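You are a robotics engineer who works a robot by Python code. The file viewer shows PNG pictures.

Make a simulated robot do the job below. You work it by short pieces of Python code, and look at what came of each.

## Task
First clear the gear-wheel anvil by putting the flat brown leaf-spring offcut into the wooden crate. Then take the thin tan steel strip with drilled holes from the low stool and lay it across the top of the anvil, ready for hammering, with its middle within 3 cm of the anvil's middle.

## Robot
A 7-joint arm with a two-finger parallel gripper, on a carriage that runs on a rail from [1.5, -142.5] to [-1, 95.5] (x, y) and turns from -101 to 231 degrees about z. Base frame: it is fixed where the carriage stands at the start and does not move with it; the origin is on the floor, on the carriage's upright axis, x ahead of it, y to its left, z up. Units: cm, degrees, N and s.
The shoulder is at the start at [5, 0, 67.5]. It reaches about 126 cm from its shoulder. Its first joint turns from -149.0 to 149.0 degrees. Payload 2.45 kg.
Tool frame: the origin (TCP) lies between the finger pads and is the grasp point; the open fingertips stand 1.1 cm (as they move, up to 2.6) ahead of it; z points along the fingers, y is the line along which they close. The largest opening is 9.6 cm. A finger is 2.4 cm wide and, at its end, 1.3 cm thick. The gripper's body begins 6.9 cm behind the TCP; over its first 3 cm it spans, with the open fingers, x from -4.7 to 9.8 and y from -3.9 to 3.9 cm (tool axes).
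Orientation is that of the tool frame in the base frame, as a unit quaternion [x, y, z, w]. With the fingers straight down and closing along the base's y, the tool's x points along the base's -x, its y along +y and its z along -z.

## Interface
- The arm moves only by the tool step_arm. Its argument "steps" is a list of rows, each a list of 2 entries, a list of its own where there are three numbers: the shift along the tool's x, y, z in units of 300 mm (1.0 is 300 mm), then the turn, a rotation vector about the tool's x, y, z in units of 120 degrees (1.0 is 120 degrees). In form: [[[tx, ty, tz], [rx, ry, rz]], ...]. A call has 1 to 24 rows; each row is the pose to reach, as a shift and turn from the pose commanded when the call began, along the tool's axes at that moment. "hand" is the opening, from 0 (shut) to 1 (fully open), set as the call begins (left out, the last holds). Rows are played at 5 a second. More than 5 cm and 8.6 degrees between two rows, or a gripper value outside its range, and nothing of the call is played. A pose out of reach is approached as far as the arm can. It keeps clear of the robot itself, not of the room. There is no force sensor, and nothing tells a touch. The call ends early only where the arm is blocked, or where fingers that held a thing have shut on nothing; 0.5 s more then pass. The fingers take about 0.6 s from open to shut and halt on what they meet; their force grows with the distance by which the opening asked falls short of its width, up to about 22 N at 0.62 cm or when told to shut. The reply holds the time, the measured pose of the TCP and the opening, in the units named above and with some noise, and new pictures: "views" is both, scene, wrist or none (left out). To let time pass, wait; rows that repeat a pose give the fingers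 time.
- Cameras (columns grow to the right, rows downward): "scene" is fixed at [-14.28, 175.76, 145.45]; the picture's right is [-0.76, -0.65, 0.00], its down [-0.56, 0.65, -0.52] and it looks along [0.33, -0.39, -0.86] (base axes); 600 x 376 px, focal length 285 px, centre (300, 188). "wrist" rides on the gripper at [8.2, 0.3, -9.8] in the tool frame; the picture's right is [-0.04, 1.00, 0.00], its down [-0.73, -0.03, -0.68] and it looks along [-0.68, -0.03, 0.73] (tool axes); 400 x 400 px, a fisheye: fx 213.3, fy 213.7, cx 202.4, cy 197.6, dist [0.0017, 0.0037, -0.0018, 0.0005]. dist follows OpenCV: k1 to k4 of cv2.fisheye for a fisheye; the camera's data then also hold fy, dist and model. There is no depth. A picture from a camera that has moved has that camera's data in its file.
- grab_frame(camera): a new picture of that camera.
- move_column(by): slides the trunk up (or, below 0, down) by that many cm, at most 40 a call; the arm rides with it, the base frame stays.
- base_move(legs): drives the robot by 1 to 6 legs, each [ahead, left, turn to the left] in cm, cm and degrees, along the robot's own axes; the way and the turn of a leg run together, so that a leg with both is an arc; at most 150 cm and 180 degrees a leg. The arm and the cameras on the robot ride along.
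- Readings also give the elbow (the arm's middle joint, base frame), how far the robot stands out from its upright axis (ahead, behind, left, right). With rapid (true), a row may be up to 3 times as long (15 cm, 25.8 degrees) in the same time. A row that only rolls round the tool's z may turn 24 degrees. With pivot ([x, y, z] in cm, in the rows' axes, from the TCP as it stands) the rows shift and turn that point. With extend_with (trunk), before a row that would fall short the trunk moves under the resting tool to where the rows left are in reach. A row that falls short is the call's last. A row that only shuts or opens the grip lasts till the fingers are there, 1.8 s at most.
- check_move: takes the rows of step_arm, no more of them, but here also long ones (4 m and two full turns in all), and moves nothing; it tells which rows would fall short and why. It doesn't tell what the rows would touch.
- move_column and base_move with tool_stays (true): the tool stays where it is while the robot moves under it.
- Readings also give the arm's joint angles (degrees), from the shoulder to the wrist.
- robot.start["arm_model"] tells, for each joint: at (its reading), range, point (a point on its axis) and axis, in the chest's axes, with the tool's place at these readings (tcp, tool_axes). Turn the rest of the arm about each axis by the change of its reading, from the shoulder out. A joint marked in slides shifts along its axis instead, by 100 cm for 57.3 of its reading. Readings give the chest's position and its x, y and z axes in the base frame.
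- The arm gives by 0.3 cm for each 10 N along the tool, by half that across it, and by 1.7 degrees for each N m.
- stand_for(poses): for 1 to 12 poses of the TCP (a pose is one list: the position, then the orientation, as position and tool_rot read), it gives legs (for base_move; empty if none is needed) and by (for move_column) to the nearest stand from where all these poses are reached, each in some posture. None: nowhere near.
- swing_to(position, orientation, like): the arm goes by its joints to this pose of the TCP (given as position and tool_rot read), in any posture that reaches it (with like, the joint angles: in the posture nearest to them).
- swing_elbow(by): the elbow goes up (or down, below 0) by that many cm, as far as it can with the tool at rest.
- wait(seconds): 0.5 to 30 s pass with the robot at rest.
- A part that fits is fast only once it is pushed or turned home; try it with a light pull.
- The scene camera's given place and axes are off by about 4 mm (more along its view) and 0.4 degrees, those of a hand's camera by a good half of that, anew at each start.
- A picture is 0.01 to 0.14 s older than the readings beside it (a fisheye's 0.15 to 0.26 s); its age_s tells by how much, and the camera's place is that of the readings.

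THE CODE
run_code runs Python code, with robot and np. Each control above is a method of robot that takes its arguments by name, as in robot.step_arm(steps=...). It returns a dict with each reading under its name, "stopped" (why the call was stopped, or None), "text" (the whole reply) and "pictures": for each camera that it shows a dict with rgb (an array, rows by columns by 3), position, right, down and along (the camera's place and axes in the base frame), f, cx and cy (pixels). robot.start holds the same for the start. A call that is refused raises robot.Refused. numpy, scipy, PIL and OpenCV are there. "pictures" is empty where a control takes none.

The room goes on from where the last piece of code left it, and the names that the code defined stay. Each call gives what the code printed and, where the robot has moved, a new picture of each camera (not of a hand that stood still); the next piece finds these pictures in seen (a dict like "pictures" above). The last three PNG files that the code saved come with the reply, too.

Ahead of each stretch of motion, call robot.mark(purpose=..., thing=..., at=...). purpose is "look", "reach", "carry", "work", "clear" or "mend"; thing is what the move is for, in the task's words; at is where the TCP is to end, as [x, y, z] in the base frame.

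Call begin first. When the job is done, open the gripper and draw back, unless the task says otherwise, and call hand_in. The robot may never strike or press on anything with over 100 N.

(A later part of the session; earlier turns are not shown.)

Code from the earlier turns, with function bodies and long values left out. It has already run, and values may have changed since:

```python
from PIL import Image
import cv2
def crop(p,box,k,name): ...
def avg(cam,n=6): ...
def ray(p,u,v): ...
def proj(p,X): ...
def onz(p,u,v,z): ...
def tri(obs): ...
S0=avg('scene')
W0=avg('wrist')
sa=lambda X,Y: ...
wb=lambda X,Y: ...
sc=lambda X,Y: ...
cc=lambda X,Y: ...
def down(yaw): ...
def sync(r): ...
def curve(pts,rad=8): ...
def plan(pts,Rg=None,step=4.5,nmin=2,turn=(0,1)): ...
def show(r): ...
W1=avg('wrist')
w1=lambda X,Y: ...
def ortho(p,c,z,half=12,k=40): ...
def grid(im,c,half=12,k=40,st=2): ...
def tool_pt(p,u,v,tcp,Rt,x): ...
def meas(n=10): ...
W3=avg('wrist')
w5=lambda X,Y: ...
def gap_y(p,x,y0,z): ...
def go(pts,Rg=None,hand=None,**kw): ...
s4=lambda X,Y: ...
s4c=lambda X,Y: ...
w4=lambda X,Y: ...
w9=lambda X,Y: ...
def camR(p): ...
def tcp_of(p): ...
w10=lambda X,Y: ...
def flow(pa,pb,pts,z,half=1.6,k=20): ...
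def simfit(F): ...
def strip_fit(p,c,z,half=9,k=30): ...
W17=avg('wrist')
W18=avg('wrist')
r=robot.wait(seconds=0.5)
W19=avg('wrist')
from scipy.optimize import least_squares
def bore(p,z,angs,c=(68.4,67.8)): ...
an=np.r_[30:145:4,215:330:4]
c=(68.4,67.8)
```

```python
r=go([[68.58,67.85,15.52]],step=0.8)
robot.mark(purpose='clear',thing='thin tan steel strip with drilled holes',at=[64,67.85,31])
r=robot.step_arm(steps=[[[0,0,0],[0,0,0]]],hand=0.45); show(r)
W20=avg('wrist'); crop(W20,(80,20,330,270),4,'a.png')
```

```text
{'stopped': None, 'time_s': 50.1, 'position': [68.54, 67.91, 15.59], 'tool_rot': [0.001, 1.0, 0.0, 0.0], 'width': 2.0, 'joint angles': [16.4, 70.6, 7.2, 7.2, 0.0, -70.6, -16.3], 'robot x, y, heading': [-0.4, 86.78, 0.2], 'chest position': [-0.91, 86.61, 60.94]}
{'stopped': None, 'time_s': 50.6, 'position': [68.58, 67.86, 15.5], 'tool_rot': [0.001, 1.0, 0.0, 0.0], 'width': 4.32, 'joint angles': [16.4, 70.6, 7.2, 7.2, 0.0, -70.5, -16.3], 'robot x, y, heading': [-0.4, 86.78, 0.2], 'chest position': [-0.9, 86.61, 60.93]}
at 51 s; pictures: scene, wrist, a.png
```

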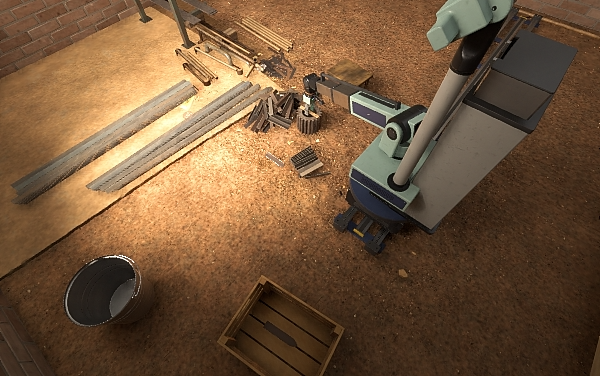

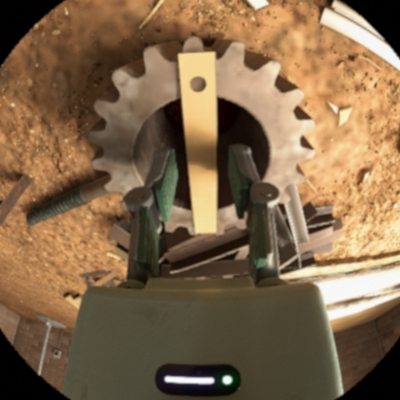

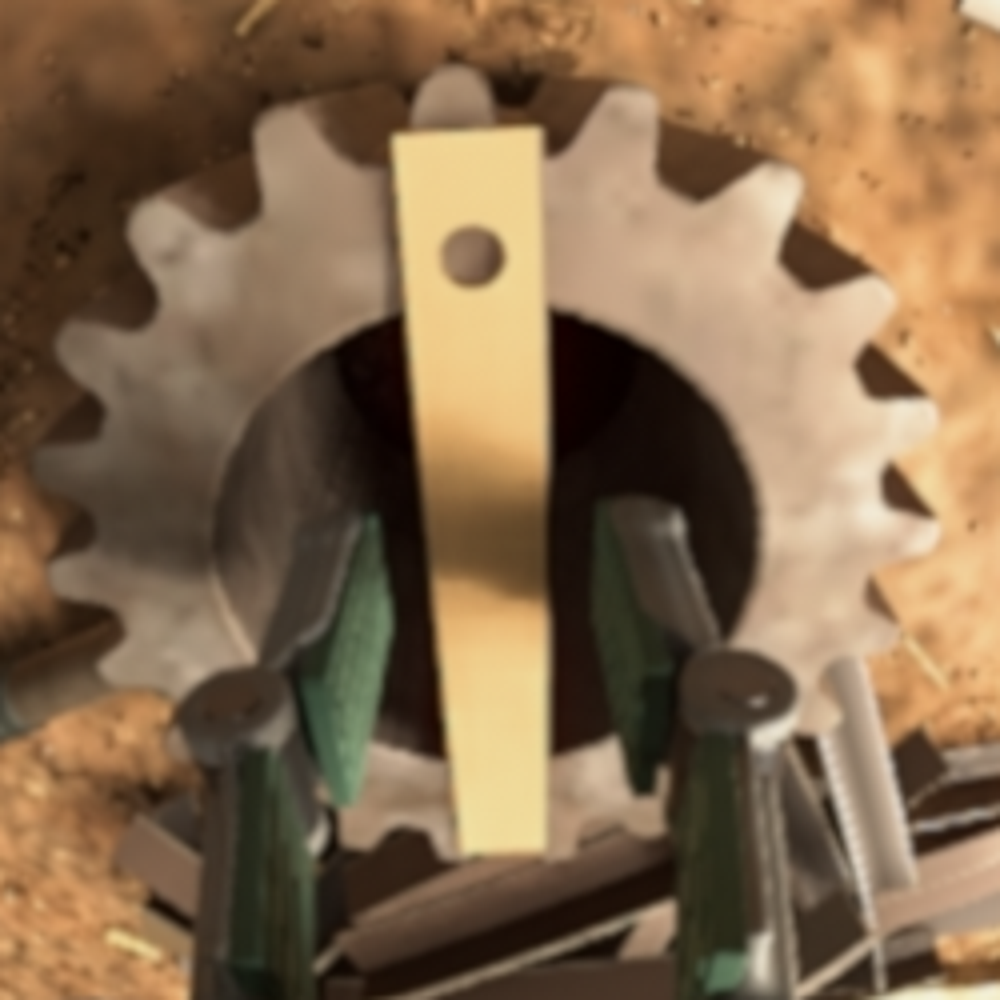

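```python
robot.mark(purpose='clear',thing='thin tan steel strip with drilled holes',at=[63,67.85,35])
r=go([[68.58,67.85,24],[63,67.85,35]],hand=0.56,step=4)
W21=avg('wrist');S21=avg('scene')
c=(68.4,67.8)
im=ortho(W21,c,13.25,10,40); g=im.astype(float)
m=((g[...,0]>200)&(g[...,1]>175)&(g[...,1]-g[...,2]>45)).astype('u1'); m[:,:320]=0; m[:,490:]=0
n,l,st,_=cv2.connectedComponentsWithStats(m); i=1+st[1:,4].argmax()
print('strip',cv2.minAreaRect(((np.argwhere(l==i)+.5)/40-10+np.array(c)).astype('f4')),'bore',bore(W21,13,an))
Image.fromarray(grid(im,c,10,40)).save('a.png')
a=Image.fromarray(np.hstack([S0['rgb'][40:190,235:385],S21['rgb'][40:190,235:385]])); a.resize((1500,750),Image.BICUBIC).save('b.png')
d=np.abs(S0['rgb'].astype(float)-S21['rgb']).max(2); Image.fromarray((d*4).clip(0,255).astype('u1')).resize((1200,752)).save('c.png')
```

```text
{'stopped': None, 'time_s': 52.7, 'position': [62.99, 67.97, 35.1], 'tool_rot': [0.001, 1.0, 0.0, 0.001], 'width': 5.36, 'joint angles': [17.7, 86.2, 4.5, 4.5, 0.0, -86.0, -17.6], 'robot x, y, heading': [-0.4, 86.78, 0.2], 'chest position': [-0.9, 86.61, 60.93]}
strip ((68.51409149169922, 68.0097427368164), (2.048518657684326, 14.657501220703125), 89.58979034423828) bore [68.466 67.958  4.713]
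at 53 s; pictures: scene, wrist, a.png, b.png, c.png
```

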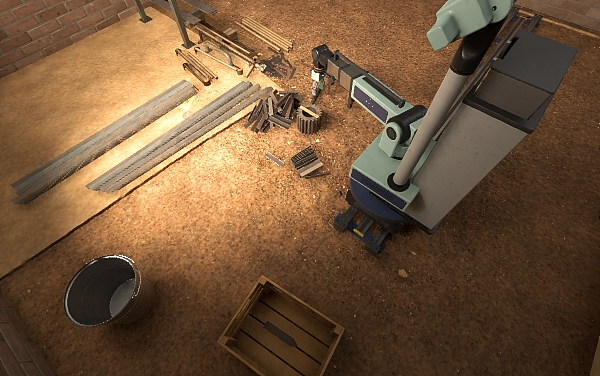

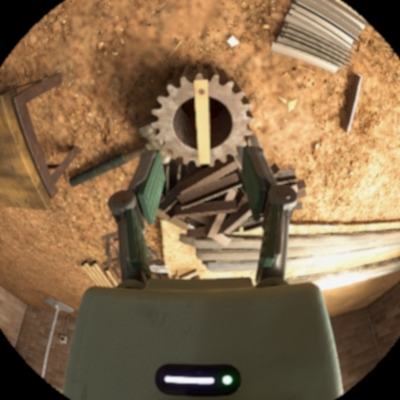

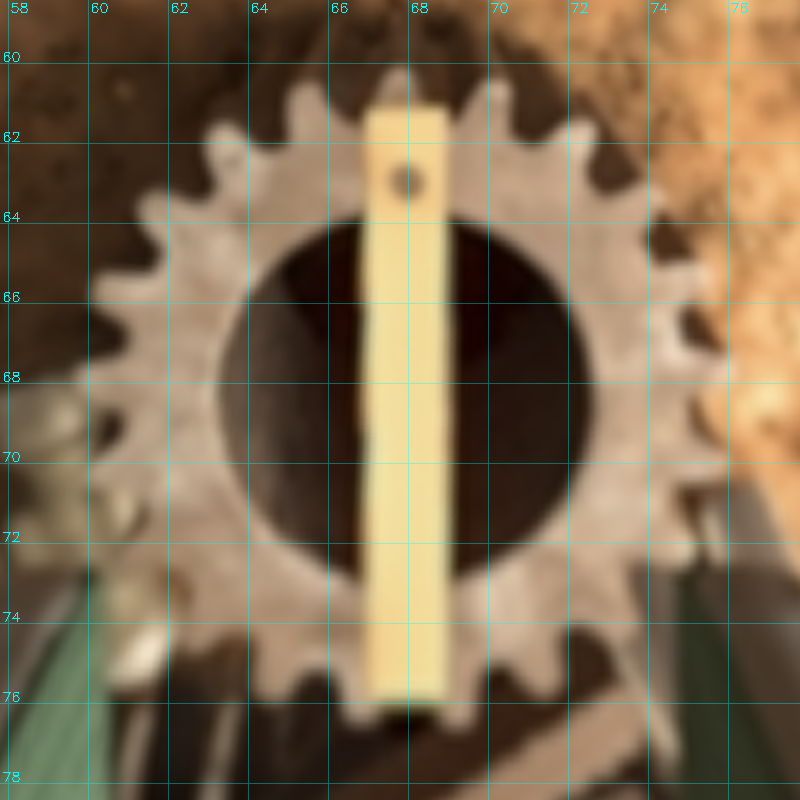

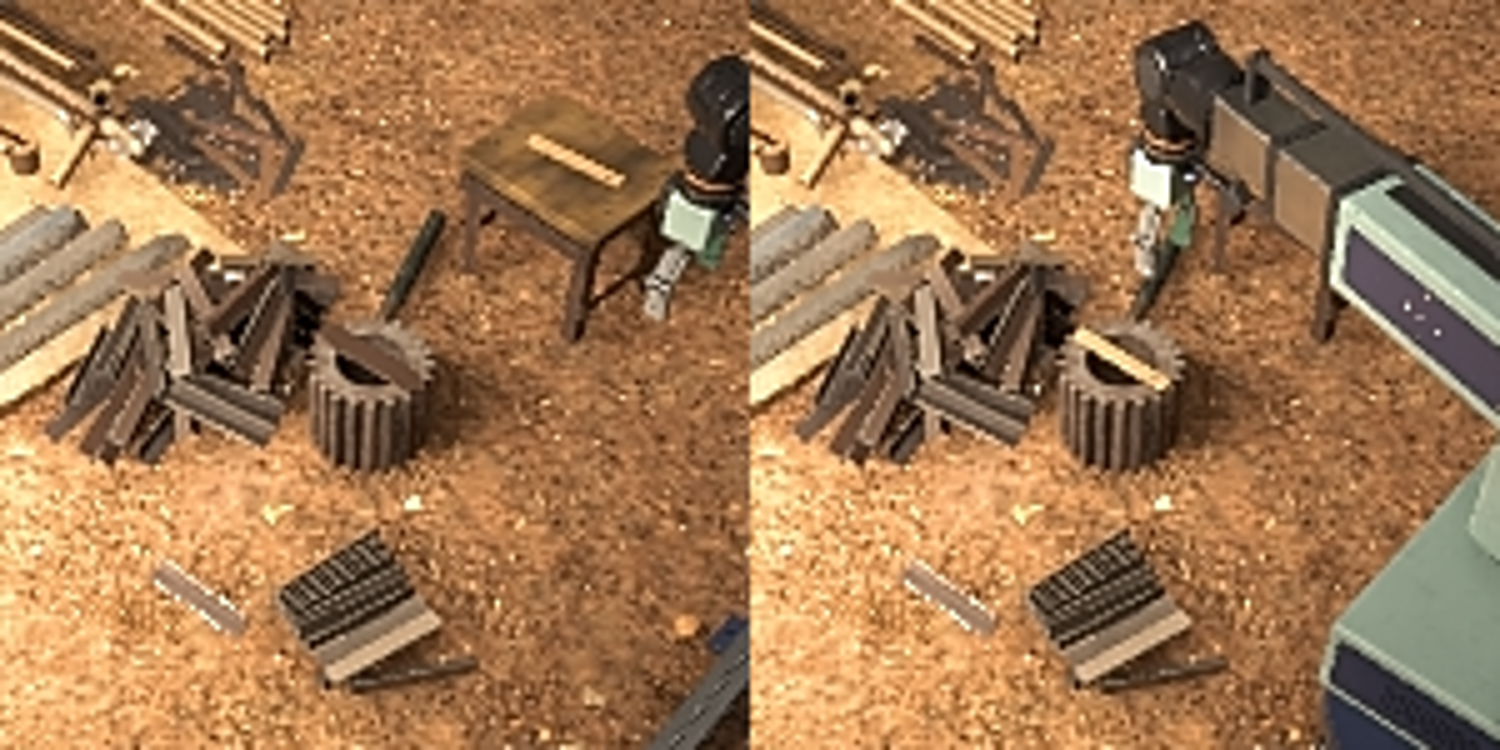

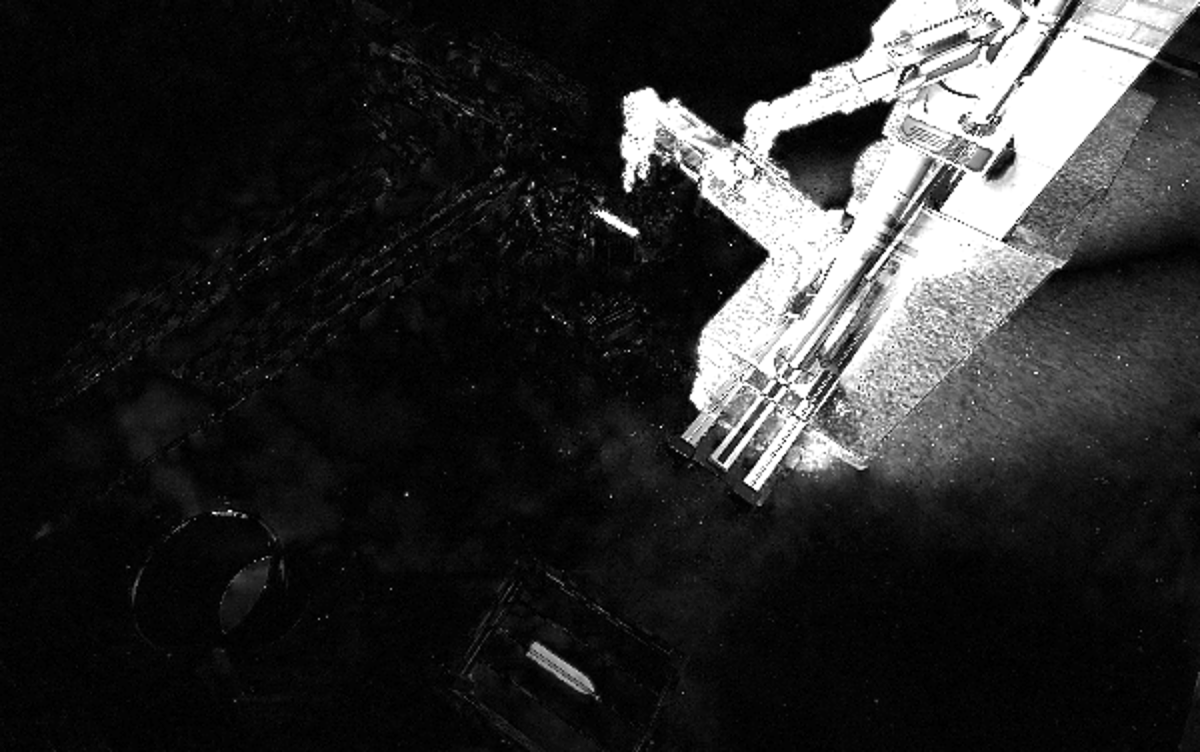

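Request:
hand_in()

```text
Handed in.
```

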